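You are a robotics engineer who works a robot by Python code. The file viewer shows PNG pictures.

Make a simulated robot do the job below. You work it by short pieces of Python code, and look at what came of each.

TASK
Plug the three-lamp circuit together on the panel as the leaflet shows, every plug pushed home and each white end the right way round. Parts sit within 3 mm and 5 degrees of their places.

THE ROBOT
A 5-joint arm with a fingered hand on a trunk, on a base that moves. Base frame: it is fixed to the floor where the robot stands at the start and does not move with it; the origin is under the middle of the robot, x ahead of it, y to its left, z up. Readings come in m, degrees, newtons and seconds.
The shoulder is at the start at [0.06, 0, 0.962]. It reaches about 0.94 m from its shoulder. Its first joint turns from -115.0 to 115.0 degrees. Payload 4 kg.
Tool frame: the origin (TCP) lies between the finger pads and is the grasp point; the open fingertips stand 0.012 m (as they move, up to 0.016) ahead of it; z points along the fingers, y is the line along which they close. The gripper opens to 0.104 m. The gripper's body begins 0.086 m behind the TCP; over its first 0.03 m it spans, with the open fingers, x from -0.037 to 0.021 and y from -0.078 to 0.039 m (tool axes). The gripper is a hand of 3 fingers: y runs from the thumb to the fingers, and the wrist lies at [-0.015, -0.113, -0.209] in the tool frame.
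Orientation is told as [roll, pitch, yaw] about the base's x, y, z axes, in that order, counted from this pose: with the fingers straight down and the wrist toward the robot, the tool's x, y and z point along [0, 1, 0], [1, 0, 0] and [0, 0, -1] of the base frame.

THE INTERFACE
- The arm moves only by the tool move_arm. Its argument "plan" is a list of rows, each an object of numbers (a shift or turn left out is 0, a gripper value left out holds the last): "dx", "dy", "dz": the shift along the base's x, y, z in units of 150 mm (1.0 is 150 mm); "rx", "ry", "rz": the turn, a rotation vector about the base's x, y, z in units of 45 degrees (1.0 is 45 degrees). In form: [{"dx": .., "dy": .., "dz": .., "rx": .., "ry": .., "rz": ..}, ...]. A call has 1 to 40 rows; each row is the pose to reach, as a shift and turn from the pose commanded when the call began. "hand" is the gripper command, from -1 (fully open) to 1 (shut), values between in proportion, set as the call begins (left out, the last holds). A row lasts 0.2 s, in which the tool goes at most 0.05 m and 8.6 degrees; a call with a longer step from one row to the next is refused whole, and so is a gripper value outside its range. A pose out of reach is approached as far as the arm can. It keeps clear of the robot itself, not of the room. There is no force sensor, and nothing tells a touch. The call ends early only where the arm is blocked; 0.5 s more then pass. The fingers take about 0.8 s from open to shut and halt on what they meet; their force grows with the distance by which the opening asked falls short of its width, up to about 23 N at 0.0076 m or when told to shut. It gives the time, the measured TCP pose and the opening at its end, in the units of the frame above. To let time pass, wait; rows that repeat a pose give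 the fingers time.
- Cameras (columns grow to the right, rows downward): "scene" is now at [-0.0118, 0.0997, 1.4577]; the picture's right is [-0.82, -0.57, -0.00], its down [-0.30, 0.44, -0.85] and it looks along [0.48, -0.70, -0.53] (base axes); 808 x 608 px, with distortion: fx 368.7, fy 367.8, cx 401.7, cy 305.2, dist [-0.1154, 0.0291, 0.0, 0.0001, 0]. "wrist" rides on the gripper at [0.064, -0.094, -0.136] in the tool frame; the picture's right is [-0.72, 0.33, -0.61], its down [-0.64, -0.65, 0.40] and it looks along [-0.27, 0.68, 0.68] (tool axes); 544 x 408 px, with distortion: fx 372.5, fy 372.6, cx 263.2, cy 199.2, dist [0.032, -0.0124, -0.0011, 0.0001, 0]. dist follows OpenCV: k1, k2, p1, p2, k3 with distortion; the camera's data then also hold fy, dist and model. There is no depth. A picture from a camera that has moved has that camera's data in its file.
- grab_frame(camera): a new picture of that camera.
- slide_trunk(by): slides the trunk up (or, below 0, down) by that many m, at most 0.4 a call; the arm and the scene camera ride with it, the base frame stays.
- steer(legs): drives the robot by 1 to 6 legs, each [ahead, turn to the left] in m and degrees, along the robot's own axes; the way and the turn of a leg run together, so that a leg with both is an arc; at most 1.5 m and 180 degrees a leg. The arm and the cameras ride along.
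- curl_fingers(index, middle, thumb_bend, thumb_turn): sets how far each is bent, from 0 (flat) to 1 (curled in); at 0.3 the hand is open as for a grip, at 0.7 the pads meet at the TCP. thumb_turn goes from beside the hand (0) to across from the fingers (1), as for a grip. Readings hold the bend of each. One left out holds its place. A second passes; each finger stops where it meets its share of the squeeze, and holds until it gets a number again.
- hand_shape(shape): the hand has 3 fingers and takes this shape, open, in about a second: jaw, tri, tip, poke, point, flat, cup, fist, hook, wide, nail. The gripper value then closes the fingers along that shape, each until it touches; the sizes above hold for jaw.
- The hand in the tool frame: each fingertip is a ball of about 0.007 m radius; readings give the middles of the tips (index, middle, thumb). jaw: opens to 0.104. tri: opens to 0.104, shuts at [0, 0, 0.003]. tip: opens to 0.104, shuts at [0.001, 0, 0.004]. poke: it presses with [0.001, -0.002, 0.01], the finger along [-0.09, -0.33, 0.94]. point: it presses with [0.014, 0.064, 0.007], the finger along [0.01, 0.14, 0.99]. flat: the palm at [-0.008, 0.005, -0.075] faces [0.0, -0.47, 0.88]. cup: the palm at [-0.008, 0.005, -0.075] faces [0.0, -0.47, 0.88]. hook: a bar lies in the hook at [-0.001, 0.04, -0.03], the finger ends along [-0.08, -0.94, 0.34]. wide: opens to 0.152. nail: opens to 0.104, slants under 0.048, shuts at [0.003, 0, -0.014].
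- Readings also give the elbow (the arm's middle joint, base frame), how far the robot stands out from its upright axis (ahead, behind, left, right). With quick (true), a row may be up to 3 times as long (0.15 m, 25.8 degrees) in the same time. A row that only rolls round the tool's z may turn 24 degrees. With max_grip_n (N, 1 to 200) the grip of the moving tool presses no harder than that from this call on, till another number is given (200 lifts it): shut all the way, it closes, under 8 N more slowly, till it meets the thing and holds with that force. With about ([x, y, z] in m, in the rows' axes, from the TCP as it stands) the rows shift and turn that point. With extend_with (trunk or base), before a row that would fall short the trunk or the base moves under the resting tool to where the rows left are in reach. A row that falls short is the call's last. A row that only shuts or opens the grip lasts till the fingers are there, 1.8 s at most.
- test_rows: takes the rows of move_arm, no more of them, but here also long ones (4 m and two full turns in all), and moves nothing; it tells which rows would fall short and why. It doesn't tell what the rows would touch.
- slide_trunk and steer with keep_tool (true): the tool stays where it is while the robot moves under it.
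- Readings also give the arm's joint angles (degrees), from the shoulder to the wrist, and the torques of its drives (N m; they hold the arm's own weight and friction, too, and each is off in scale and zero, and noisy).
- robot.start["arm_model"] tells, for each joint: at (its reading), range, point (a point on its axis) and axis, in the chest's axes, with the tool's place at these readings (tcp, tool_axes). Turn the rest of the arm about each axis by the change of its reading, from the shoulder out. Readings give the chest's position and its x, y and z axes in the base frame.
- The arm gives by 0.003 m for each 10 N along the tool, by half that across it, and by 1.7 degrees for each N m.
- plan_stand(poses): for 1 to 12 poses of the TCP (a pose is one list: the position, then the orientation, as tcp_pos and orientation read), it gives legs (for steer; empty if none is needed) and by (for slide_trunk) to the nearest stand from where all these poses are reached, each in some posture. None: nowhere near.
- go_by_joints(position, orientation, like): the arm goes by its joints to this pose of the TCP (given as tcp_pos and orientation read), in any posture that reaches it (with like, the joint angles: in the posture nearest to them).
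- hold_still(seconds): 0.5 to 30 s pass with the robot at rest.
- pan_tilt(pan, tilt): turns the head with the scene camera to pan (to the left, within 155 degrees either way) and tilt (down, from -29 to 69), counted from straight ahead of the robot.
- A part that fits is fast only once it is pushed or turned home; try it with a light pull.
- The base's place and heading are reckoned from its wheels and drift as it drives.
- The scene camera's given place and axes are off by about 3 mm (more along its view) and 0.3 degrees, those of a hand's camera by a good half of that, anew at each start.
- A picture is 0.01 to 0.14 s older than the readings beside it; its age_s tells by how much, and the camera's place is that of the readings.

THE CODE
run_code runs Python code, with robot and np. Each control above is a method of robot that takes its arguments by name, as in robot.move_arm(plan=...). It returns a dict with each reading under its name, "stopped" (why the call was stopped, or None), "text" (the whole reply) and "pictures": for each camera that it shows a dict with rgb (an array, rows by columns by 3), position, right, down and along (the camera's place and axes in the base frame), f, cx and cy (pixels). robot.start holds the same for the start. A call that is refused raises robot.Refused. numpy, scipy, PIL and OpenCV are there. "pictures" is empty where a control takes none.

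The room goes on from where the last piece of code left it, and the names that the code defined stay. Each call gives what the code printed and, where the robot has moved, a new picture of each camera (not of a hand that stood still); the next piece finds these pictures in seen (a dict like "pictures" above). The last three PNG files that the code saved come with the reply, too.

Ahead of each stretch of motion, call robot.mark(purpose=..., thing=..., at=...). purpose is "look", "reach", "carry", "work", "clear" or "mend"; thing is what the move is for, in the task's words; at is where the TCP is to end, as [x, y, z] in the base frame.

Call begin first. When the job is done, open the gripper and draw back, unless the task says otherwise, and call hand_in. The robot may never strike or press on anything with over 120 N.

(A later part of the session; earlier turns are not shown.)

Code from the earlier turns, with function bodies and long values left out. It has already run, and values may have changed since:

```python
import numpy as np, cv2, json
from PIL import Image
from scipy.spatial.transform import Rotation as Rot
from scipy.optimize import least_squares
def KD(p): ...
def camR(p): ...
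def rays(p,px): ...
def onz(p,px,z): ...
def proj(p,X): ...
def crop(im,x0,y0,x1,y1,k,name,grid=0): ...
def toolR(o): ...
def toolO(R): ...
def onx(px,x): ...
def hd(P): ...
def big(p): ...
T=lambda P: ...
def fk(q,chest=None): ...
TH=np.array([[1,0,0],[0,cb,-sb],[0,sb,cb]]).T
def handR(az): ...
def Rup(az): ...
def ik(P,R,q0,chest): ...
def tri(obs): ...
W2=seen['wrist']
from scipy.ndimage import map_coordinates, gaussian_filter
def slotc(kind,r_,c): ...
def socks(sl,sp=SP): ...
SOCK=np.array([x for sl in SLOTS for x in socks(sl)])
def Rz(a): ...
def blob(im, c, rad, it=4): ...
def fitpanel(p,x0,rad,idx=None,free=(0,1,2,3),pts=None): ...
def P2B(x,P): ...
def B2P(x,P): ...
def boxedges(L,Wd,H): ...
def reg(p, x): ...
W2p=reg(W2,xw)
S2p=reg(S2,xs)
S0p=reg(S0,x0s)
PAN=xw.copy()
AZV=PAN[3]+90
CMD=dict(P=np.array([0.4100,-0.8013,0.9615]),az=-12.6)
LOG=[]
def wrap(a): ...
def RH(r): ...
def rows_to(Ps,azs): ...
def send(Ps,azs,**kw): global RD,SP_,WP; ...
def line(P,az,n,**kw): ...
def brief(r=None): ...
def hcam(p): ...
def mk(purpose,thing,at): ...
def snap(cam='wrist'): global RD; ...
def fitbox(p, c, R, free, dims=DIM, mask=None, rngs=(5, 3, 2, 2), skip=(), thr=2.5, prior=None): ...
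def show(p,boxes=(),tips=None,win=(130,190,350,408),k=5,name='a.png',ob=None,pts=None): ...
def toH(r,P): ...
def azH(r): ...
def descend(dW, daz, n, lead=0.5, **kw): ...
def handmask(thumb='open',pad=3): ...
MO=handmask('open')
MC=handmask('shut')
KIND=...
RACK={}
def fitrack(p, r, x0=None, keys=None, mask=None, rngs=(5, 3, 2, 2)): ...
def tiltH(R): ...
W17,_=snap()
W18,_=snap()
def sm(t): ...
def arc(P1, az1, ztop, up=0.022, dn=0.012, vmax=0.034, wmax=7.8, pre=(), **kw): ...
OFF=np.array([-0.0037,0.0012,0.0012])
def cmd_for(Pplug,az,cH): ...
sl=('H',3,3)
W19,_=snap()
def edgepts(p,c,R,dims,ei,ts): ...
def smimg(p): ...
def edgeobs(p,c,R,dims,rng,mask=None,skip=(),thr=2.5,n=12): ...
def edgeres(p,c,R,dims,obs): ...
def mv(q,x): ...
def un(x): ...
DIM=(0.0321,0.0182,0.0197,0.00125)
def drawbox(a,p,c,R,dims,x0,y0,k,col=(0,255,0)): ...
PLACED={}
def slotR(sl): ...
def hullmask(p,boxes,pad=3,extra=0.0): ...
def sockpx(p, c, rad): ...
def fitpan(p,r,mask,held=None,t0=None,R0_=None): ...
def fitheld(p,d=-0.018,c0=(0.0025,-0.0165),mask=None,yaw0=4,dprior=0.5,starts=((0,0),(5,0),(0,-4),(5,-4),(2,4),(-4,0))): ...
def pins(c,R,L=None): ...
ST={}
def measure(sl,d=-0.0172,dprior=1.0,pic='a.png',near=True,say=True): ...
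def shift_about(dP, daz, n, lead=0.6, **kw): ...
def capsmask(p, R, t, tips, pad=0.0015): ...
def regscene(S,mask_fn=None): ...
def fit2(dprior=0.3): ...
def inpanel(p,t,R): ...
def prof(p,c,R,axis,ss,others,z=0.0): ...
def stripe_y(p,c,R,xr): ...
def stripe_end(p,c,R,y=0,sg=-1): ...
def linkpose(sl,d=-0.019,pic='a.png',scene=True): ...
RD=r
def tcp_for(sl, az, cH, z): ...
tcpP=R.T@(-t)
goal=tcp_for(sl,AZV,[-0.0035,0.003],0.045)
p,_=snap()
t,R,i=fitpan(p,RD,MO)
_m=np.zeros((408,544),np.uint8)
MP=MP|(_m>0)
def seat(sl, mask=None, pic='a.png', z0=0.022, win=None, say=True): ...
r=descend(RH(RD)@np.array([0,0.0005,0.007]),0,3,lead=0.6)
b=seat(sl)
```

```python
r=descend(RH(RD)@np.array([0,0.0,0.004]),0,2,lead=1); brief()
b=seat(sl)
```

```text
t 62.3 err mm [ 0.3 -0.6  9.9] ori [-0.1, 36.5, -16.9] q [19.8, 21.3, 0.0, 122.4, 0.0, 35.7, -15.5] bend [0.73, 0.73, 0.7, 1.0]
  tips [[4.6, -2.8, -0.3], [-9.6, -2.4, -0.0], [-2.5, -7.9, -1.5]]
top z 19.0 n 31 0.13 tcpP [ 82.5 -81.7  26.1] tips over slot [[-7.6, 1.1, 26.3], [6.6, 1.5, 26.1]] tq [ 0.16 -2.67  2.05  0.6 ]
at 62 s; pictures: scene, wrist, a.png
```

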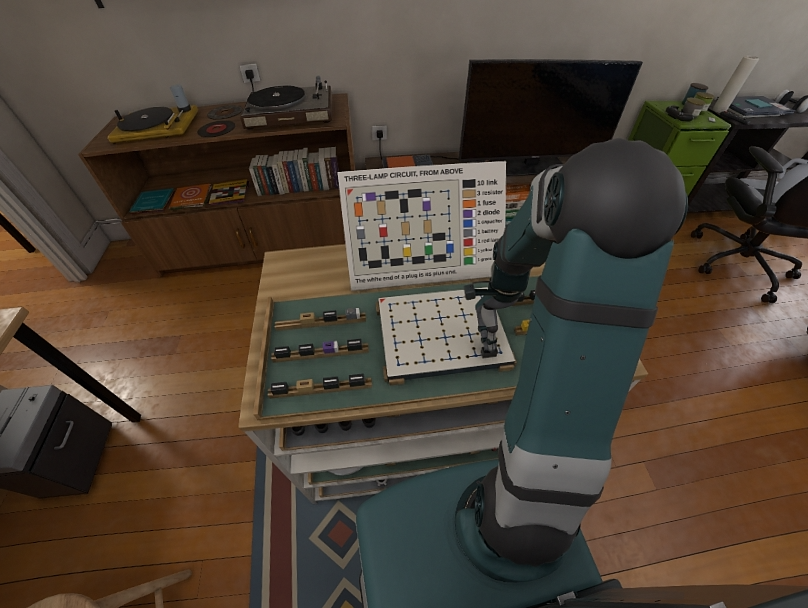

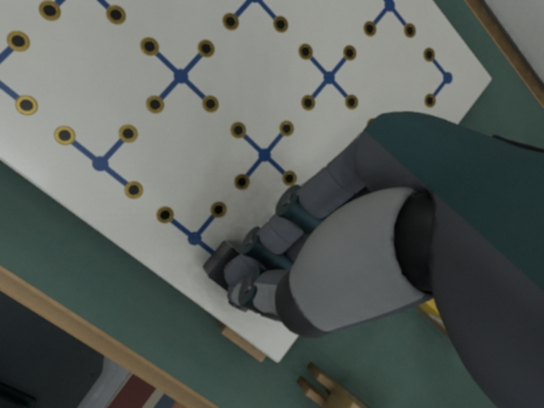

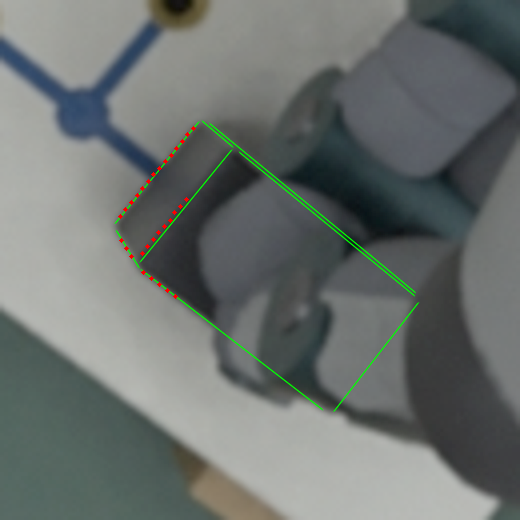

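```python
c7=lambda p:np.array(p,float)/7+[330-.43,155-.43]
b8=lambda p:np.array(p,float)/8+[235-.44,205-.44]
for a,b_ in (([47,291],[52,122]),([984,57],[1233,42]),([329,1040],[146,945]),([1195,690],[1223,848])):
    X,e=tri([(S0p,b8(a)),(S2p,c7(b_))]); print('leaflet',(X*1000).round(0),e)
c45=lambda p:np.array(p,float)/4.5+[255-.39,270-.39]
print('mat back edge',onz(S2p,c45([[85,145],[400,110],[1380,25]]),-0.0235)*1000)
print('wrist: mat back edge',onz(W2p,[[346,0],[380,50]],-0.0235)*1000)
Image.fromarray(np.hstack([crop(W19['rgb'],424,0,544,140,6,None,20),crop(W2['rgb'],320,0,440,140,6,None,20)])).save('a.png')
print('shoulder in panel frame',B2P(PAN,fk(RD['joint angles'],RD)[2][1]))
for k in (('R',0,1),('R',0,2),('L',0,1),('L',0,2),('L',1,0),('R',1,3)):
    P=P2B(PAN,RACK[k])-handR(AZV-3)@np.array([0.0035,-0.017,-0.019]); print(k,ik(P,Rup(AZV-3),RD['joint angles'],RD)[0].round(0),ik(P+[0,0,.066],Rup(AZV-3),RD['joint angles'],RD)[0].round(0))
```

```text
leaflet [-208.  323.  227.] [array([0.2, 0.2]), array([-0.2, -0.3])]
leaflet [211. 322. 229.] [array([-0.1, -0.1]), array([0.1, 0.2])]
leaflet [-207.  178.  -36.] [array([-0.3, -0.2]), array([0.3, 0.3])]
leaflet [212. 174. -32.] [array([0.4, 0.1]), array([-0.5, -0.4])]
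mat back edge [[-405.3186  152.0913  -23.5   ]
 [-225.219   154.5543  -23.5   ]
 [ 368.4778  146.4429  -23.5   ]]
wrist: mat back edge [[196.0511 154.7274 -23.5   ]
 [252.7852 152.6706 -23.5   ]]
shoulder in panel frame [-0.0095 -0.4298  0.2185]
('R', 0, 1) [ 32.  56.   0.  66.   0.  58. -25.] [ 32.  50.   0.  65.   0.  65. -25.]
('R', 0, 2) [ 36.  61.   0.  55.   0.  63. -29.] [ 36.  56.   0.  54.   0.  70. -29.]
('L', 0, 1) [-23.  55.   0.  67.   0.  58.  30.] [-23.  50.   0.  66.   0.  64.  30.]
('L', 0, 2) [-18.  51.   0.  75.   0.  54.  25.] [-18.  45.   0.  74.   0.  61.  25.]
('L', 1, 0) [-32.  47.   0.  83.   0.  50.  39.] [-32.  41.   0.  82.   0.  57.  39.]
('R', 1, 3) [ 45.  53.   0.  71.   0.  56. -38.] [ 45.  48.   0.  70.   0.  63. -38.]
at 62 s; pictures: a.png
```

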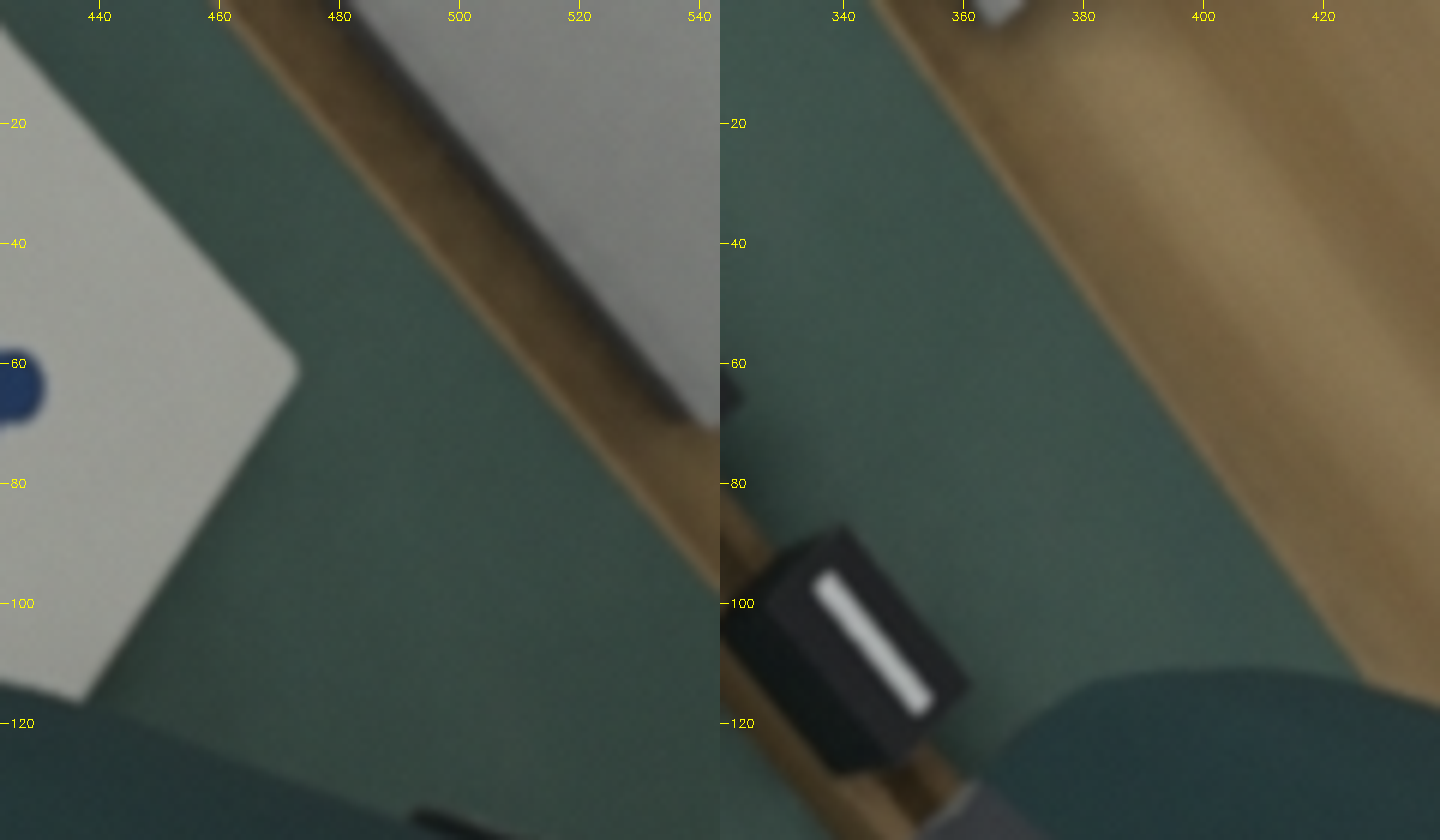

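```python
del RACK[('R',2,1)]
GAM=3.0; GH=np.array([0.0035,-0.0170,-0.0188])
SAMP=[(np.array([0.0891,-0.0703,0.022]),AZV,np.array(LOG[-11][0])*0)][:0]
def P_of_cmd_off(tcpP):
    # learned miss between my tally of the command and the seen pose, by nearness
    if not SAMP: return -OFF+np.array([0.0004,-0.0013,-0.0008])
    w=np.array([np.exp(-(np.linalg.norm((s_[0]-tcpP)[:2])/0.09)**2)*(0.5+0.5*np.cos(np.radians(s_[1]-CMDAZ)))+1e-3 for s_ in SAMP])
    return w@np.array([s_[2] for s_ in SAMP])/w.sum()
def cmdP(tcpP,az):
    global CMDAZ; CMDAZ=az
    return P2B(PAN,tcpP)+P_of_cmd_off(np.array(tcpP))
def learn(tcpP): SAMP.append((np.array(tcpP),CMD['az'],CMD['P']-P2B(PAN,tcpP)))
def hP(az): return Rz(-PAN[3])@handR(az)
def arc(P1,az1,ztop,vmax=0.036,wmax=8.0,n0=2,n1=2,**kw):
    P0=CMD['P'].copy(); a0=CMD['az']; P1=np.array(P1,float)
    L=np.linalg.norm((P1-P0)[:2]); da=az1-a0
    def prf(n): w=np.minimum(1,np.minimum(np.arange(n)+.5,n-np.arange(n)-.5)/2.5); return np.cumsum(w)/w.sum()
    n=4
    while max(L/vmax,abs(da)/wmax)*np.diff(np.r_[0,prf(n)]).max()>1: n+=1
    zt_=max(ztop,P0[2],P1[2]); u=np.r_[np.zeros(n0),prf(n),np.ones(n1)]; N=len(u); k=np.arange(1,N+1)
    nu=n0+2.0; nd=n1+2.0
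    z=P0[2]+(zt_-P0[2])*sm(k/nu)-(zt_-P1[2])*sm((k-(N-nd))/nd)
    return send([np.r_[(P0+(P1-P0)*a)[:2],b] for a,b in zip(u,z)],list(a0+da*u),**kw)
NAMES=dict(link='link',res='resistor',bat='battery',diode='diode',yel='yellow lamp',cap='capacitor',green='green lamp',fuse='fuse',red='red lamp')
def kind(k): return KIND[k[0]][k[1]][k[2]]
def rackview(k,mask=MO,own=True,t0=None):
    p,_=snap(); t,R,i=fitrack(p,RD,mask=mask,keys=list(RACK))
    c=R@RACK[k]+t
    b=fitbox(hcam(p),c,R,(0,1,5),dims=DIM,mask=mask,rngs=(3,2,2))
    ST.update(p=p,t=t,R=R,tcpP=R.T@(-t),rk=b,rinfo=i); return p,t,R,i,b
def reach(k,n0=1):
    az=AZV-GAM; g=RACK[k]-hP(az)@GH
    mk('reach',NAMES[kind(k)]+' in its rack',P2B(PAN,g))
    tg=cmdP(g+[0,0,0.040]+hP(az)@[0,0.002,0],az)
    arc(tg,az,cmdP(np.r_[g[:2],0.056],az)[2],n0=n0,n1=1,max_grip_n=200)
    global RD
    RD=robot.curl_fingers(index=0.785,middle=0.775,thumb_bend=0.42,thumb_turn=0.97); brief()
    p,t,R,i,b=rackview(k); learn(ST['tcpP'])
    print('rack fit',i['x'].round(1),i['n'],round(i['med'],2),len(i['keys']),'| plug',(b[0]*1000).round(1),'own shift',(b[2]['x'][:2]*1000).round(1),'lean',tiltH(b[1]),b[2]['n'],b[2]['med'])
    ST['ref']=(p,b)
    return show(hcam(p),[b[:2]]+[(R@RACK[q]+t,R) for q in i['keys'] if q!=k],win=(150,210,310,360),k=4,name=None)
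def lower(k):
    b=ST['rk']; dH=b[0]-GH; dW=RH(RD)@dH; hW=RH(RD)[:,1]
    n=5; tt=np.arange(1,n+1)/n; gap=np.array([1,1,1,.6,0])*0.002
    send([CMD['P']+np.r_[dW[:2]*sm(a/.5),dW[2]*sm(a)]+hW*g for a,g in zip(tt,gap)],[CMD['az']]*n,max_grip_n=4); brief()
    own=ST['R'].T@(b[0]-ST['t'])
    p,t,R,i,b2=rackview(k); c=R@own+t
    b3=fitbox(hcam(p),c,b[1],(0,1,3,5),dims=DIM,mask=MO,rngs=(3,2,2))
    print('rack fit',i['x'].round(1),i['n'],round(i['med'],2),'| due',(c*1000).round(1),'seen',(b3[0]*1000).round(1),'lean',tiltH(b3[1]),'tq',np.array(RD['joint torques'])[[0,1,3,5]])
    ST['due']=c; ST['seen']=b3
    return show(hcam(p),[b3[:2]],np.array(RD['fingertips'])@TH,win=(150,230,310,380),k=4,name=None)
def save(*ims,name='a.png'):
    h=max(i.shape[0] for i in ims); Image.fromarray(np.hstack([np.pad(i,((0,h-i.shape[0]),(0,0),(0,0))) for i in ims])).save(name)
k=('R',0,1)
a=reach(k,n0=2); save(a)
```

```text
t 66.6 err mm [-2.8  0.9  1.4] ori [0.1, 37.2, -19.9] q [32.0, 53.8, 0.0, 63.3, 0.0, 63.2, -24.5] bend [0.75, 0.77, 0.47, 0.97]
  tips [[5.0, -1.5, -4.5], [-10.1, 0.6, -10.4], [3.9, -38.8, -25.9]]
rack fit [0.8 0.2 0.8 0.1] 234 0.24 3 | plug [  5.3 -20.6  21.4] own shift [-0.1 -0. ] lean [-0.2  0.1  2.8] 115 0.29
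at 67 s; pictures: scene, wrist, a.png
```

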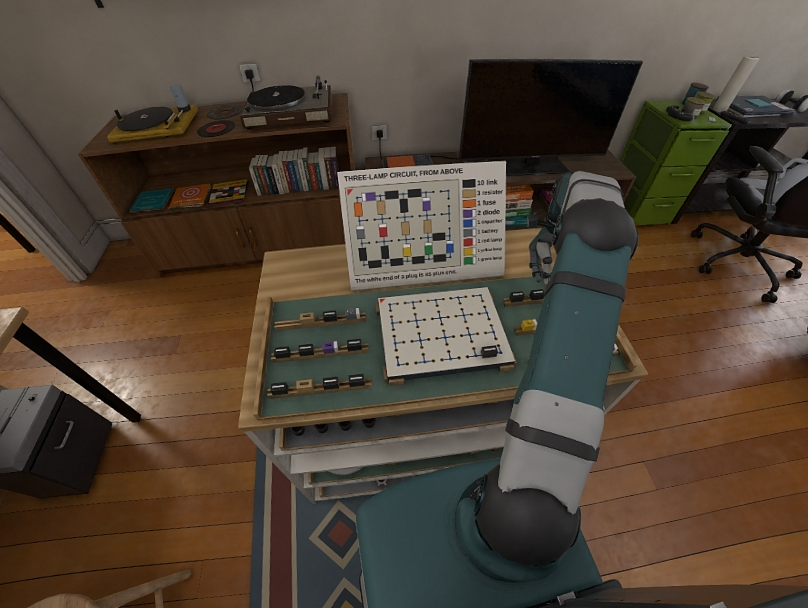

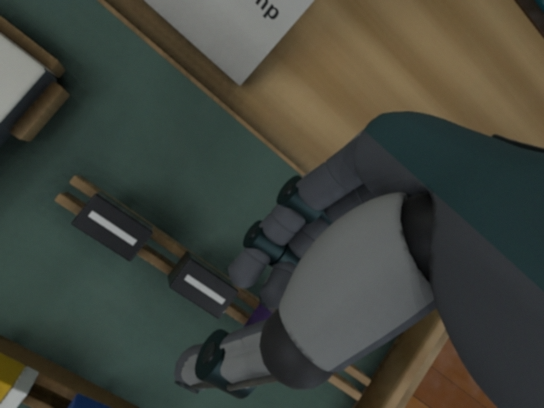

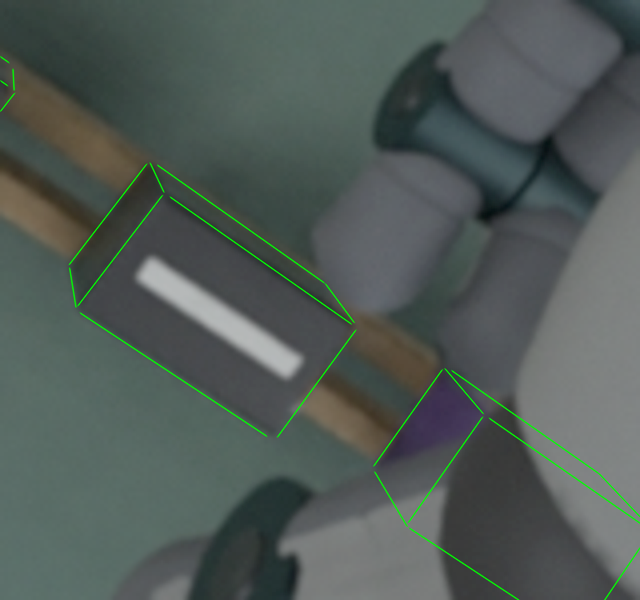

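```python
a=lower(k); save(a)
```

```text
t 68.1 err mm [-3.5  0.7  2.7] ori [0.1, 37.2, -19.9] q [31.9, 56.3, 0.0, 65.3, 0.0, 58.6, -24.5] bend [0.77, 0.77, 0.4, 0.97]
  tips [[4.8, -1.9, -11.7], [-9.5, 0.2, -11.7], [4.4, -42.6, -26.4]]
rack fit [ 0.2 -0.2 -0.3  0.3] 213 0.18 | due [  3.3 -16.7 -18.5] seen [  3.3 -18.  -18.5] lean [-6.3 -0.3  4.2] tq [  0.44 -21.53  -6.73   0.19]
at 68 s; pictures: scene, wrist, a.png
```

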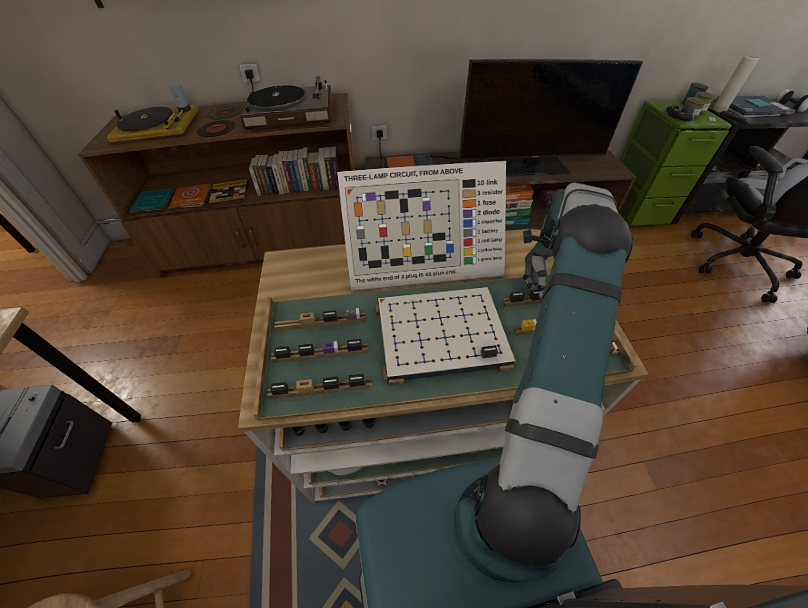

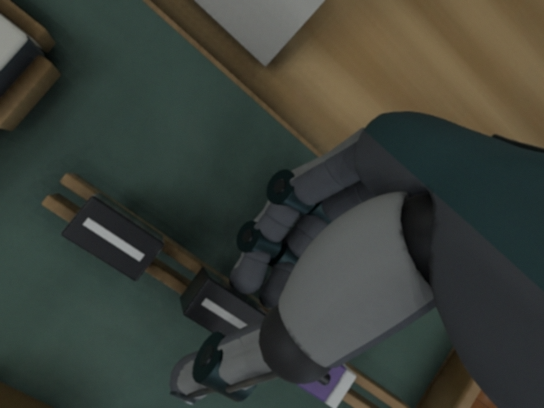

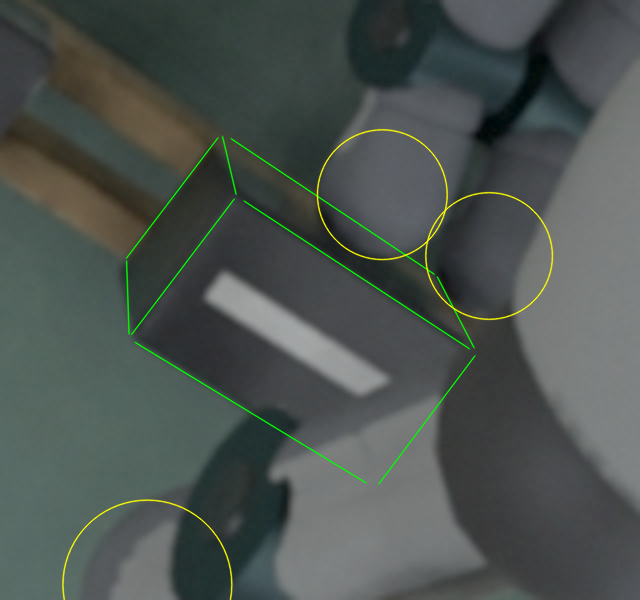

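```python
def thumbH(): return np.array(RD['fingertips'][2])@TH*1000
def grasp(k):
    global RD
    RD=robot.curl_fingers(thumb_bend=0.56,thumb_turn=0.97); brief()
    for _ in range(3):
        if thumbH()[1]>-34.3: break
        RD=robot.hold_still(seconds=0.5); brief()
    p,_=snap(); hb=fitheld(p,d=ST['due'][2],dprior=2.0)
    print('in rack: held',(hb[0]*1000).round(1),'lean',tiltH(hb[1]),hb[2]['n'],hb[2]['med'])
    ST['hb']=hb; ST['d']=ST['due'][2]+0.0010
    return show(hcam(p),[hb[:2]],win=(150,230,310,380),k=4,name=None)
def carry(k,sl,turn=0):
    az=AZV+turn-3.5; cH=np.array([0.0032,-0.0168,ST['d']])
    g=slotc(*sl)+[0,0,DIM[2]+0.010+0.006]-hP(az)@cH+hP(az)@[0,0.001,0]
    mk('carry',NAMES[kind(k)]+' to its place on the panel',P2B(PAN,g-[0,0,0.009]))
    arc(cmdP(g,az),az,cmdP(np.r_[g[:2],0.052],az)[2]); brief()
    del RACK[k]; ST['kind']=kind(k)
a=grasp(k); save(a)
assert -34.5<thumbH()[1]<-30
sl=('H',3,2); carry(k,sl)
linkpose(sl,d=ST['d'],pic=None); learn(ST['tcpP']); save(a,ST['img'])
```

```text
t 69.4 err mm [-3.3  0.9  3.4] ori [0.1, 37.2, -19.9] q [31.9, 56.3, 0.0, 65.3, 0.0, 58.7, -24.5] bend [0.78, 0.77, 0.53, 0.98]
  tips [[4.5, -1.5, -13.0], [-10.4, 1.2, -11.1], [3.0, -32.2, -18.0]]
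in rack: held [  3.7 -16.4 -18.6] lean [-1.4 -0.2  4.9] 72 0.08
t 72.7 err mm [-3.3  1.7  3.1] ori [0.0, 36.9, -20.5] q [12.7, 22.5, 0.0, 121.9, 0.0, 35.5, -4.9] bend [0.77, 0.77, 0.54, 0.98]
  tips [[4.7, -1.3, -11.4], [-9.8, 1.9, -9.8], [4.0, -31.7, -17.5]]
held [  1.6 -16.6 -10.8] lean [ 6.8 -4.2  2.7] top [ 1.1  0.6 30.5] pins [[-1.2, -2.6, 1.8], [-1.2, -2.9, 0.3]] tcpP [ 32.3 -68.5  19.7] tq [  0.56 -13.39  -4.99   0.14]
at 73 s; pictures: scene, wrist, a.png
```

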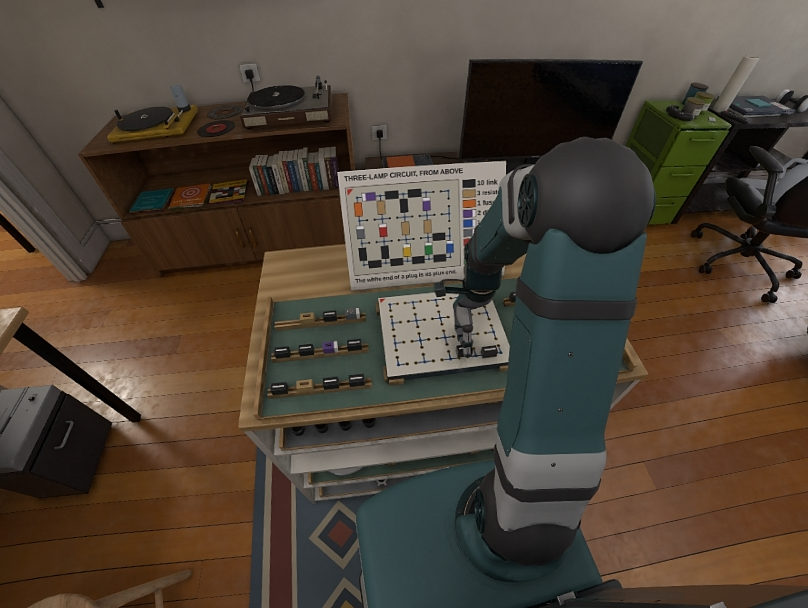

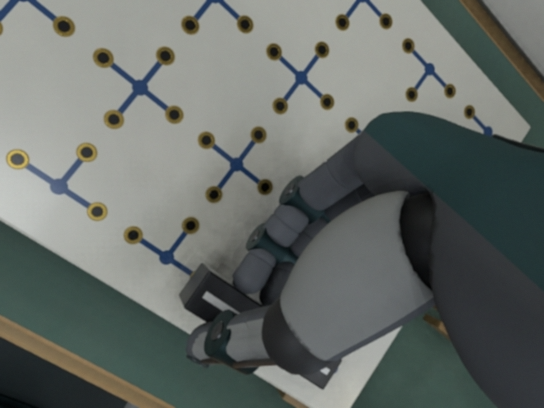

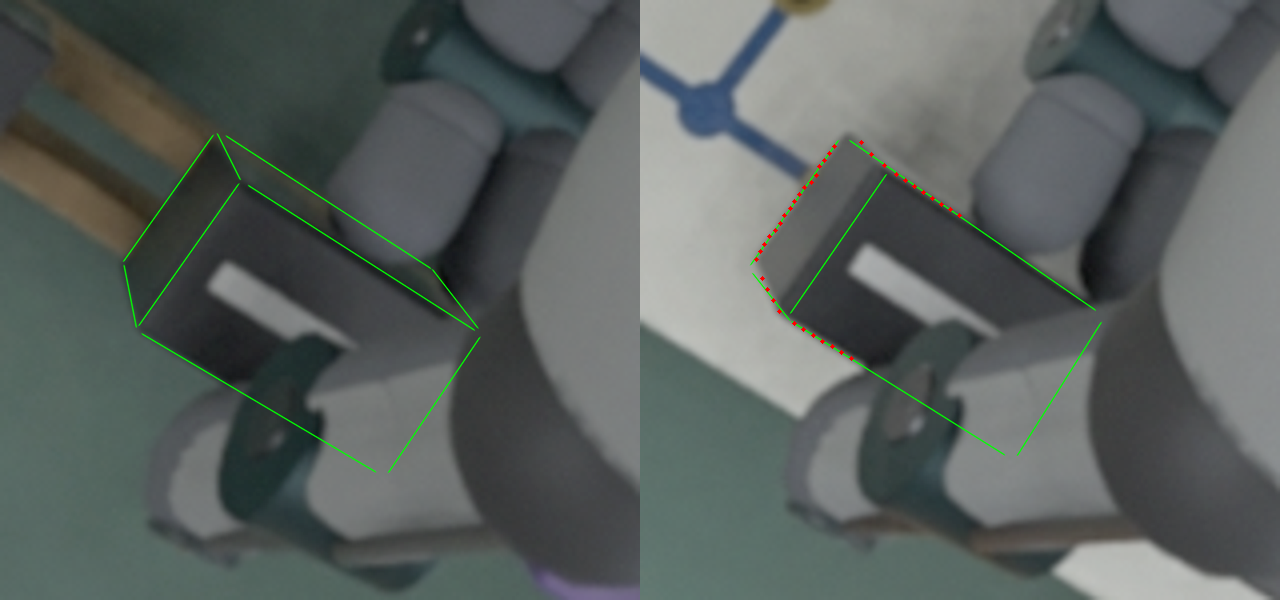

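```python
linkpose(sl,d=-0.0168,pic=None,scene=False); im1=ST['img']
S,_=snap('scene'); tips=np.array(RD['fingertips'])@TH
Sp,n=regscene(S,lambda p:capsmask(p,ST['R'],ST['t'],tips,.004)|hullmask(p,[(ST['cP'],ST['RP'])]))
q=proj(Sp,ST['cP'])[0].astype(int); win=(q[0]-20,q[1]-18,q[0]+20,q[1]+22)
print(n,prof(Sp,ST['cP'],ST['RP'],1,np.arange(-6,6.1,1)*1e-3,np.linspace(-.010,-.007,8)).round(0))
save(im1,show(Sp,[],win=win,k=14,name=None),show(Sp,[(ST['cP'],ST['RP'])],win=win,k=14,name=None,pts=[ST['cP']+ST['RP']@[-.010,0,0]]))
measure(sl,d=-0.0168,pic=None);
```

```text
held [  4.3 -15.7 -16.8] lean [-1.4  0.1  4.5] top [-1.5  1.6 36.5] pins [[-1.4, 2.2, 6.7], [-1.4, 2.5, 6.8]] tcpP [ 32.3 -68.5  19.7] tq [  0.56 -13.39  -4.99   0.14]
38 [ 10.   3.  13.  56. 112. 140. 117.  69.  31.  14.  10.   9.  17.]
held [  1.8 -16.6 -11.1] lean [ 6.7 -3.3  2.7] n 58 0.08 | panel 26 0.08 [1.  0.  0.6 0.  0.1 0. ]
top [ 0.9  0.6 30.8] pins [[-1.0, -2.7, 0.9], [-1.0, -3.0, -0.2]] yaw -0.9 tcpP [ 32.3 -68.5  19.7] tq [  0.56 -13.39  -4.99   0.14]
at 73 s; pictures: a.png
```

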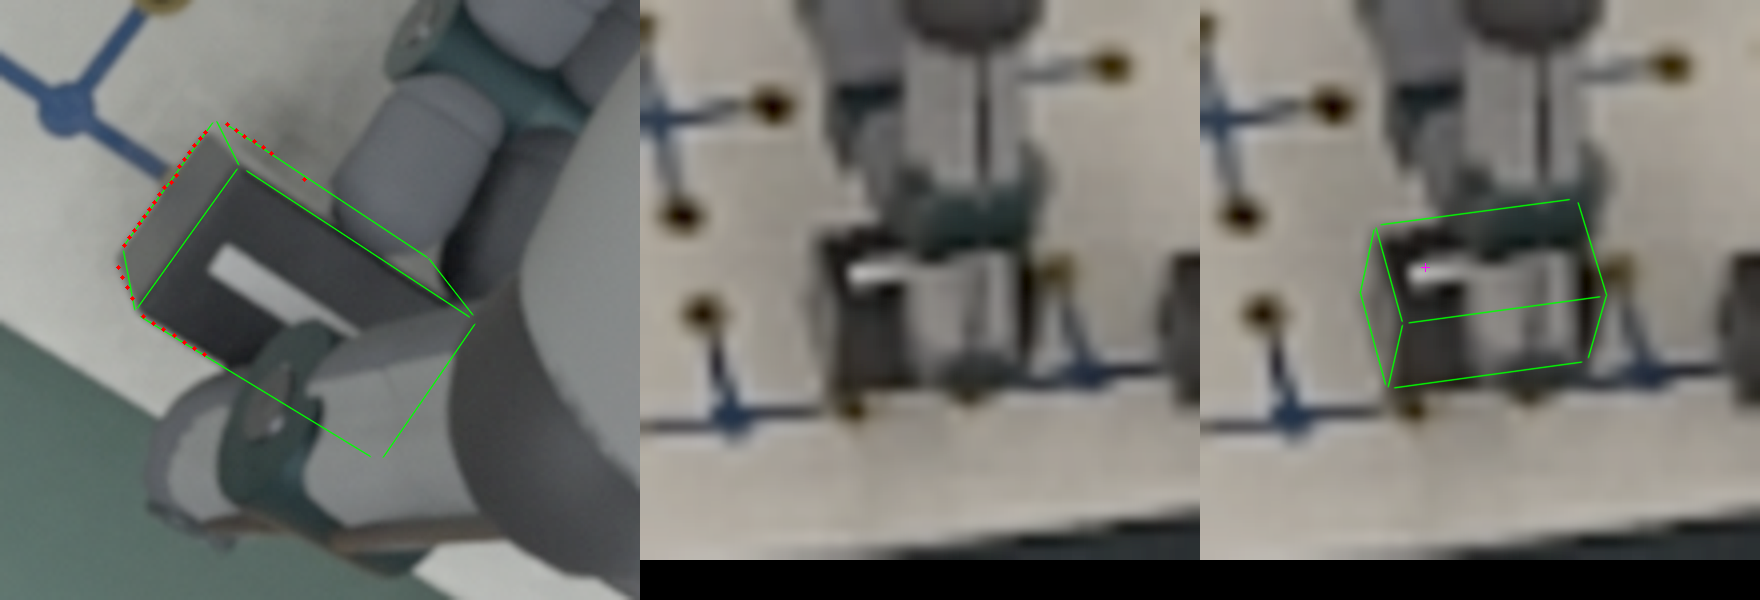

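```python
EW={0:1.0,5:1.0,6:1.5,2:0.35,7:0.5,4:0.25}
def heldobs(p,c,R,rng,mask,ew):
    im=smimg(p); obs=[]; ss=np.arange(-rng,rng+.01,0.25); E=boxedges(*DIM[:3])
    for ei,wt in ew.items():
        A,B=E[ei][:2]; ln=np.linalg.norm(np.diff(proj(p,np.array([A,B])@R.T+c),axis=0))
        if ln<6: continue
        m_=min(.3,3.2/ln); k=int(np.clip(ln*(1-2*m_)/1.5,3,40)); ts=np.linspace(m_,1-m_,k); q=proj(p,edgepts(p,c,R,DIM,[ei]*k,ts))
        d=q[-1]-q[0]; d/=np.linalg.norm(d); nn=np.array([-d[1],d[0]])
        ok=~mask[np.round(q[:,1]).astype(int),np.round(q[:,0]).astype(int)]
        if not ok.any(): continue
        ts=ts[ok]; q=q[ok]; pts=q[:,None,None,:]+ss[None,None,:,None]*nn+np.array([-1,0,1.])[None,:,None,None]*d
        S=lambda P:np.stack([map_coordinates(im[...,ch],[P[...,1],P[...,0]],order=1) for ch in range(3)],-1).mean(1)
        hw=1.6 if ei==4 else .5
        G=np.linalg.norm(S(pts+nn*hw)-S(pts-nn*hw),axis=-1)
        for t_,qq,g in zip(ts,q,G):
            pk=np.where((g[1:-1]>=g[:-2])&(g[1:-1]>=g[2:])&(g[1:-1]>3))[0]+1
            if not len(pk): continue
            i=pk[np.argmax((g*np.exp(-.5*(ss/(rng*1.2))**2))[pk])]; lo=max(i-4,0); hi=min(i+5,len(ss)); w=np.clip(g[lo:hi]-.75*g[i],0,None)
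            obs.append((ei,t_,qq+nn*(w@ss[lo:hi])/w.sum(),nn,g[i],wt))
    return obs
RB=np.diag([-1.,1,-1])
def fitheld(p,d=-0.0172,dprior=None,link=False,mask=None,c0=(0.0035,-0.0165)):
    Hc=hcam(p); best=None; mask=MC if mask is None else mask
    def pose(x): return np.array([x[0]*1e-3,x[1]*1e-3,d]),RB@Rz(x[4])@Rot.from_euler('xy',[-x[2],-x[3]],degrees=True).as_matrix()
    for st in ((0,0,0,0),(0,0,4,0),(-1.5,0,3,-3),(1.5,1,3,2),(0,-1.5,-3,0),(0,1.5,7,0)):
        x=np.array([c0[0]*1e3+st[0],c0[1]*1e3+st[1],st[2],st[3],3.5])
        for rng in (4.5,2.5,2):
            c,R=pose(x); ob=heldobs(Hc,c,R,rng,mask,EW); uw=None
            if link and rng<4:
                y=stripe_y(Hc,c,R,(-.010,-.005)); uw=proj(Hc,c+R@[stripe_end(Hc,c,R,y),y,0])[0]; ob=[o for o in ob if o[0]!=4]
            def f(x):
                c,R=pose(x); e=[edgeres(Hc,c,R,DIM,ob),[(x[3]+1)*0.25,(x[2]-2)*.03,(x[4]-3.5)*.05]]
                if uw is not None: e.append(3*(proj(Hc,c+R@[-.0121,0,0])[0]-uw))
                return np.concatenate(e)
            o=least_squares(f,x,loss='soft_l1',f_scale=.4); x=o.x
        c,R=pose(x); e=edgeres(Hc,c,R,DIM,ob); sc=sum(min(o[4],25)*o[5]*np.exp(-(v/o[5]/.8)**2) for o,v in zip(ob,e))
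        per={ei:round(float(np.mean([v/o[5] for o,v in zip(ob,e) if o[0]==ei])),1) for ei in EW if any(o[0]==ei for o in ob)}
        if best is None or sc>best[2]['sc']: best=(c,R,dict(n=len(ob),med=round(float(np.median(abs(e))),2),ob=ob,e=e,sc=round(sc),per=per))
    return best
out=[]
for p,d in ((W19,-0.0170),(W18,-0.017),(W17,-0.0187),(ST['p'],-0.0160)):
    for lk in (False,True):
        hb=fitheld(p,d,link=lk); print(lk,(hb[0]*1000).round(1),tiltH(hb[1]),(pins(*hb[:2],.010).mean(0)*1000).round(2),hb[2]['per'],hb[2]['sc'])
    out.append(show(hcam(p),[hb[:2]],win=(170,250,270,350),k=5,name=None,ob=hb[2]['ob']))
save(*out)
```

```text
False [  3.1 -16.7 -17. ] [ 1.3 -2.9  3.6] [  4.66 -17.4   12.65] {0: -0.1, 5: 0.0, 6: -0.1, 2: -0.1, 7: 0.1, 4: 0.3} 1314
True [  2.8 -16.7 -17. ] [ 1.1 -4.2  3.8] [  5.04 -17.3   12.61] {0: 0.2, 5: -0.0, 6: -0.1, 2: -0.0, 7: 0.1} 1281
False [  2.7 -16.8 -17. ] [ 2.4 -3.1  3.8] [  4.33 -18.    12.63] {0: -0.2, 5: 0.0, 6: -0.1, 2: 0.7, 7: -0.2, 4: 0.2} 949
True [  2.6 -16.8 -17. ] [ 1.6 -3.6  4.2] [  4.51 -17.63  12.63] {0: 0.0, 5: -0.0, 6: -0.0, 2: 0.3, 7: -0.3} 862
False [  1.9 -17.5 -18.7] [-0.6 -0.1  3.9] [  1.93 -17.15  11.  ] {0: 0.0, 5: 0.0, 6: -0.1, 2: -0.5, 7: -0.5, 4: 0.4} 830
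True [  1.8 -17.4 -18.7] [-0.3 -0.4  3.7] [  1.99 -17.28  11.  ] {0: -0.0, 5: 0.0, 6: -0.1, 2: -0.4, 7: -0.3} 781
False [  4.4 -15.7 -16. ] [3.1 1.4 3.9] [  3.66 -17.29  13.65] {0: -0.0, 5: -0.0, 6: -0.1, 2: -0.2, 7: 0.1, 4: 0.2} 1252
True [  4.2 -15.7 -16. ] [2.9 0.5 4. ] [  3.9  -17.18  13.66] {0: 0.1, 5: -0.0, 6: -0.0, 2: -0.0, 7: 0.1} 1122
at 73 s; pictures: a.png
```

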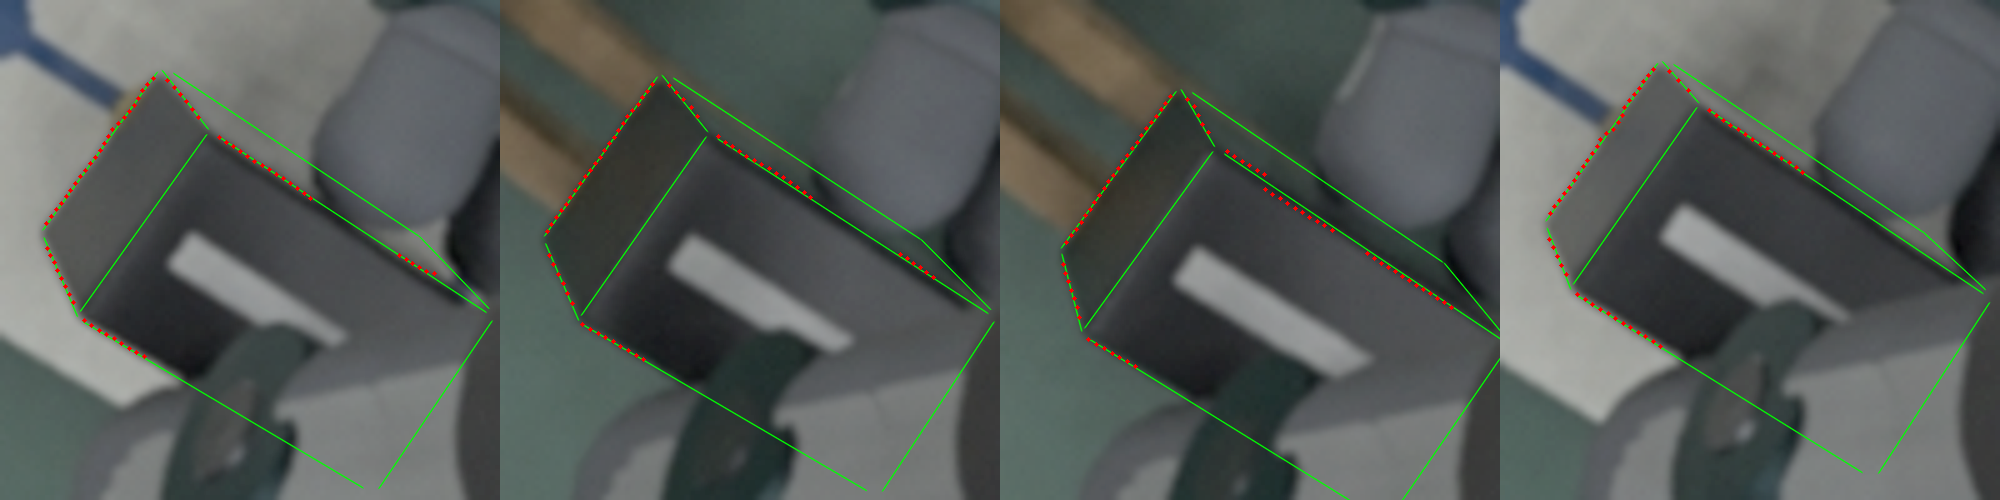

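```python
PINL=0.010
def measure(sl,d=None,say=True):
    d=ST['d'] if d is None else d
    p,_=snap(); hb=fitheld(p,d=d,link=ST['kind']=='link')
    t,R,i=fitpan(p,RD,MC,hb[:2])
    cP=R.T@(hb[0]-t); RP=R.T@hb[1]; pn=pins(cP,RP); sk=np.array(socks(sl))
    if (pn[1]-pn[0])@(sk[1]-sk[0])<0: sk=sk[::-1]
    e=pn-sk; a=pn[1]-pn[0]; b=sk[1]-sk[0]; yaw=wrap(np.degrees(np.arctan2(a[1],a[0])-np.arctan2(b[1],b[0])))
    ST.update(p=p,hb=hb,t=t,R=R,cP=cP,RP=RP,e=e,yaw=yaw,sl=sl,top=cP-slotc(*sl),tcpP=R.T@(-t),pinfo=i)
    if say:
        print(' held',(hb[0]*1000).round(1),'lean',tiltH(hb[1]),list(hb[2]['per'].values()),'| panel',i['n'],i['rms'])
        print(' top',(ST['top']*1000).round(1),'pins',(e.mean(0)*1000).round(1),'yaw',round(yaw,1),'tcpP',(ST['tcpP']*1000).round(1),'tq',np.array(RD['joint torques'])[[0,1,3,5]])
    ST['img']=show(hcam(p),[hb[:2]],win=(165,245,285,365),k=4,name=None,ob=hb[2]['ob'],pts=SOCK[i['ok']]@R.T+t)
    return ST['img']
ST['d']=-0.0162
a=measure(sl); e=ST['e'].mean(0)
shift_about([-e[0],-e[1],0.0015-e[2]],-ST['yaw'],2,lead=1)
b=measure(sl); save(a,b)
```

```text
held [  4.2 -15.7 -16.2] lean [2.8 0.5 4. ] [0.2, -0.0, -0.0, -0.1, 0.2] | panel 26 0.08
 top [-1.4  1.6 35.9] pins [-1.2  0.2  6.2] yaw 0.4 tcpP [ 32.3 -68.5  19.7] tq [  0.56 -13.39  -4.99   0.14]
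 held [  4.  -15.9 -16.2] lean [1.6 0.1 4.3] [0.1, 0.0, -0.0, 0.1, 0.1] | panel 25 0.1
 top [-0.1  1.4 30.6] pins [-0.1  0.6  0.9] yaw 0.2 tcpP [ 33.5 -68.5  14.5] tq [ -0.07 -11.87  -5.06   0.24]
at 74 s; pictures: scene, wrist, a.png
```

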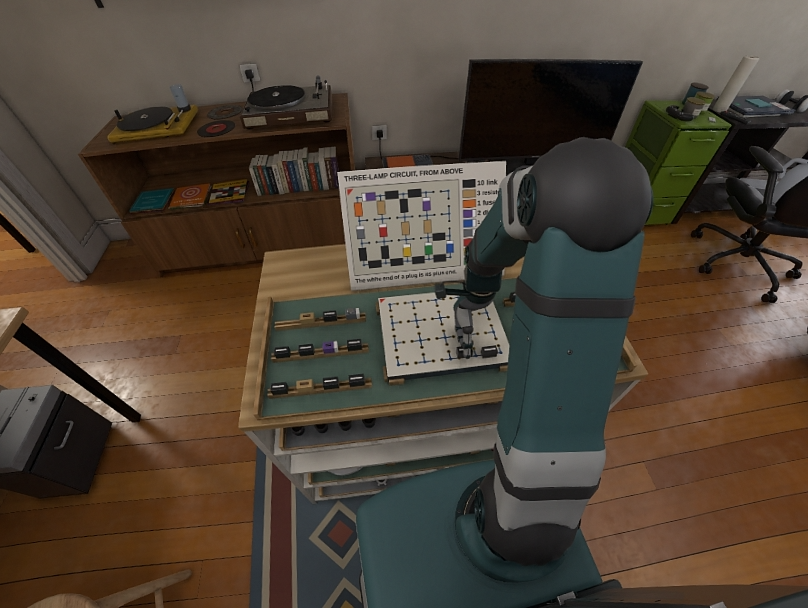

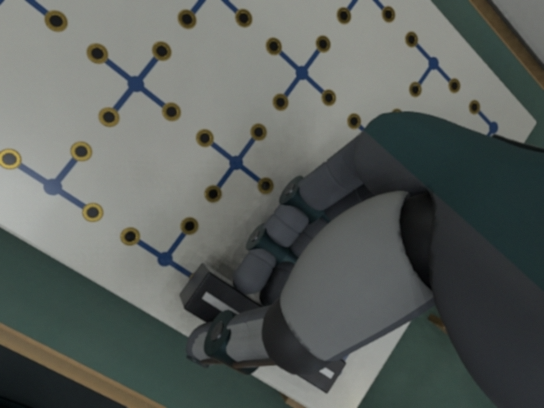

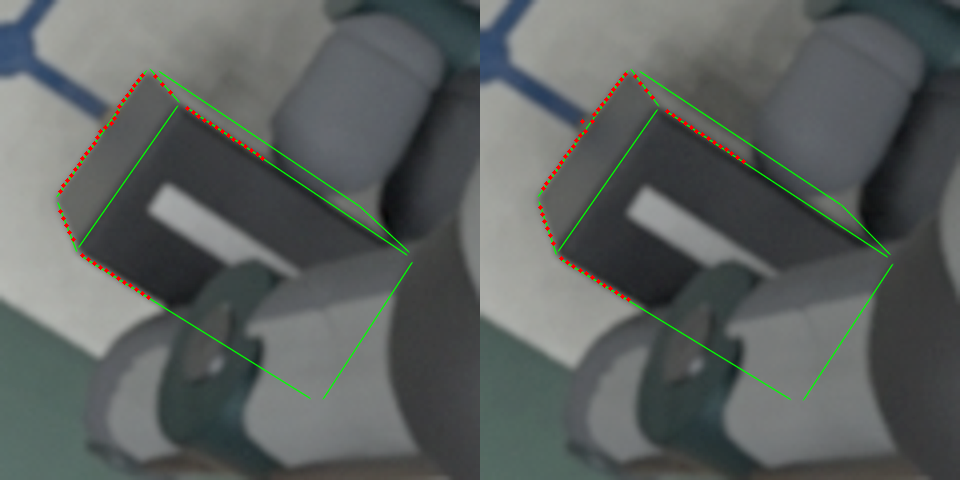

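```python
mk('work','link into its sockets',P2B(PAN,ST['tcpP']-[0,0,0.004]))
shift_about([0.0001,-0.0006,-0.0052],-ST['yaw'],3,lead=0.5); brief()
d_=0.0272-ST['tcpP'][2]
a=measure(sl,say=False); b=measure(sl,d=-(0.0272-ST['tcpP'][2])); 
def scene_height(sl):
    S,_=snap('scene'); tips=np.array(RD['fingertips'])@TH
    Sp,n=regscene(S,lambda p:capsmask(p,ST['R'],ST['t'],tips,.004)|hullmask(p,[(ST['cP'],ST['RP'])]))
    c,R=ST['cP'],ST['RP']; ys=stripe_y(Sp,c,R,(-.010,-.007)); return round(ys*1000,2),round(c[2]*1000+ys*1000/0.84,1)
print('stripe check',scene_height(sl)); save(b)
```

```text
t 74.4 err mm [-2.6  0.3  2. ] ori [0.0, 37.0, -21.0] q [13.0, 23.9, 0.0, 122.0, 0.0, 34.0, -4.7] bend [0.78, 0.77, 0.53, 0.98]
  tips [[4.5, -1.0, -12.8], [-9.2, 0.7, -10.5], [4.6, -33.1, -17.8]]
 held [  4.1 -16.2 -17.6] lean [ 0.6 -0.5  4.4] [0.1, 0.0, -0.0, 0.1, 0.2] | panel 19 0.1
 top [ 0.4  0.9 27.1] pins [ 0.1  0.6 -2.5] yaw 0.3 tcpP [ 34.1 -68.7   9.6] tq [  0.67 -11.16  -4.83   0.05]
stripe check (np.float64(-0.36), np.float64(26.7))
at 74 s; pictures: scene, wrist, a.png
```

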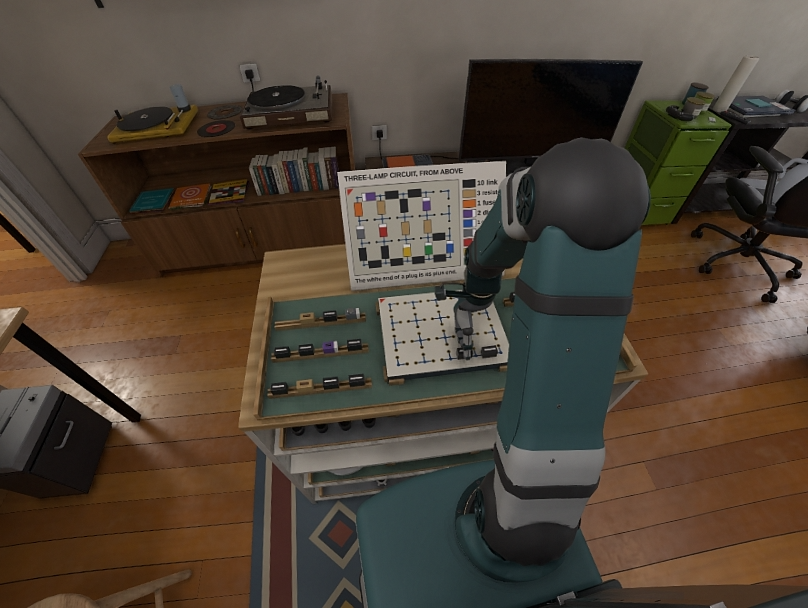

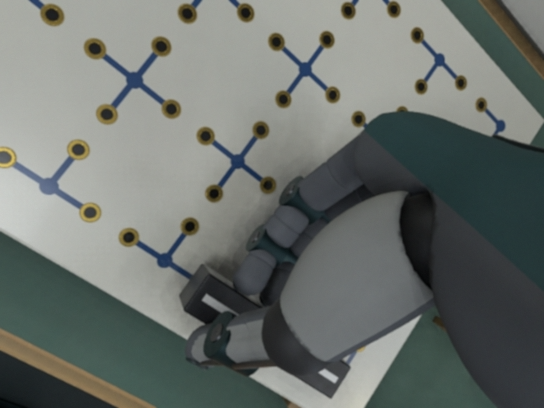

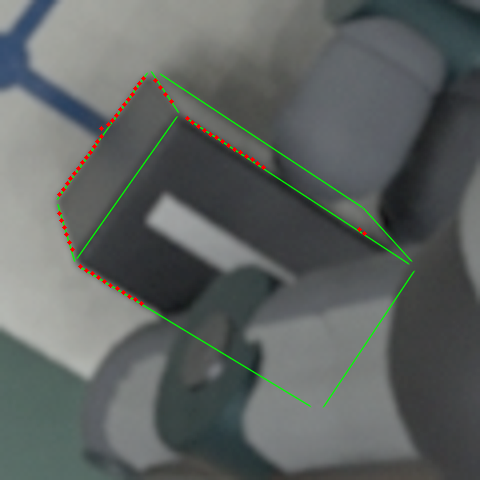

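```python
SHO=B2P(PAN,fk(RD['joint angles'],RD)[2][1])
def release(sl):
    global RD
    nm=NAMES[ST['kind']]
    mk('clear',nm+' standing in its sockets',P2B(PAN,ST['tcpP']+[0,0,0.022]))
    RD=robot.curl_fingers(thumb_bend=0.42,thumb_turn=0.97)
    descend(RH(RD)@np.array([0,0.002,-0.023]),0,2,lead=0.5,max_grip_n=200)
    PLACED[sl]=ST['kind']
    p,_=snap(); t,R,i=fitpan(p,RD,MO); Wp=inpanel(p,t,R)
    Rs=Rz(round((np.degrees(np.arctan2(ST['RP'][1,0],ST['RP'][0,0])))/90)*90)
    b=fitbox(Wp,slotc(*sl)+[0,0,0.027],Rs,(0,1,3,4,5),dims=DIM,mask=MO,rngs=(4,2.5,2),skip=(3,))
    ST.update(p=p,t=t,R=R,tcpP=R.T@(-t),stand=b,Rs=Rs)
    print(' stands: top',((b[0]-slotc(*sl))*1000).round(1),'turns',b[2]['x'][3:].round(1),'pins',((pins(*b[:2]).mean(0)-slotc(*sl))*1000).round(1),b[2]['med'],'tcpP',(ST['tcpP']*1000).round(1))
    return show(Wp,[b[:2]],win=(160,220,290,350),k=3.7,name=None)
def press(sl,turn=0,extra=0.0,cH=(-0.003,-0.0005),hov=0.044,zend=0.018):
    az=AZV+turn; g=np.r_[(slotc(*sl)-hP(az)@np.r_[cH,0])[:2],hov+extra]
    rad=(g-SHO)*[1,1,0]; rad/=np.linalg.norm(rad); comp=-0.0045*rad+0.0022*hP(az)[:,1]
    mk('work','press the '+NAMES[PLACED[sl]]+' home',P2B(PAN,np.r_[g[:2],0.026+extra]))
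    t0=ST['tcpP']; W=lambda P:CMD['P']+Rz(PAN[3])@(P-t0); a0=CMD['az']
    Ps=[W(np.r_[(t0+(g-t0)*u)[:2],t0[2]+(g[2]-t0[2])*w]) for u,w in ((0.1,.7),(.6,1),(1,1))]; As=[a0+(az-a0)*u for u in(.1,.6,1)]
    for w,c in ((.2,0),(.45,.3),(.7,.65),(.9,.9),(1,1)):
        Ps.append(W(g+comp*c+[0,0,(zend-hov)*w-0.001])); As.append(az)
    q0=np.array(RD['joint torques'])
    send(Ps,As,hand=1); brief()
    el=B2P(PAN,RD['elbow']); F=(RD['joint torques'][3]-q0[3])/abs((g-el)@rad)
    b=seat(sl,pic=None); print(' load about',round(F),'N'); ST['F']=F
    return ST['img']
a=release(sl)
assert np.abs(ST['stand'][0]-slotc(*sl))[:2].max()<0.003
b=press(sl); save(a,b)
```

```text
stands: top [-0.1 -0.2 27. ] turns [ 1.6 -1.4  0.4] pins [ 0.6  0.6 -2.7] 0.07 tcpP [ 33.5 -67.2  31.8]
t 78.4 err mm [ 1.7 -1.4  9.7] ori [-0.1, 36.5, -16.9] q [11.7, 20.1, 0.0, 124.7, 0.0, 34.8, -7.5] bend [0.73, 0.74, 0.7, 1.0]
  tips [[4.4, -4.6, -2.0], [-9.7, -3.1, -2.0], [-2.3, -9.3, -3.3]]
top z 21.0 n 30 0.17 tcpP [ 26.  -81.6  24.8] tips over slot [[-6.9, -0.8, 26.7], [7.2, 0.7, 26.8]] tq [ 1.62 -2.59  4.08  1.6 ]
 load about 49 N
at 78 s; pictures: scene, wrist, a.png
```

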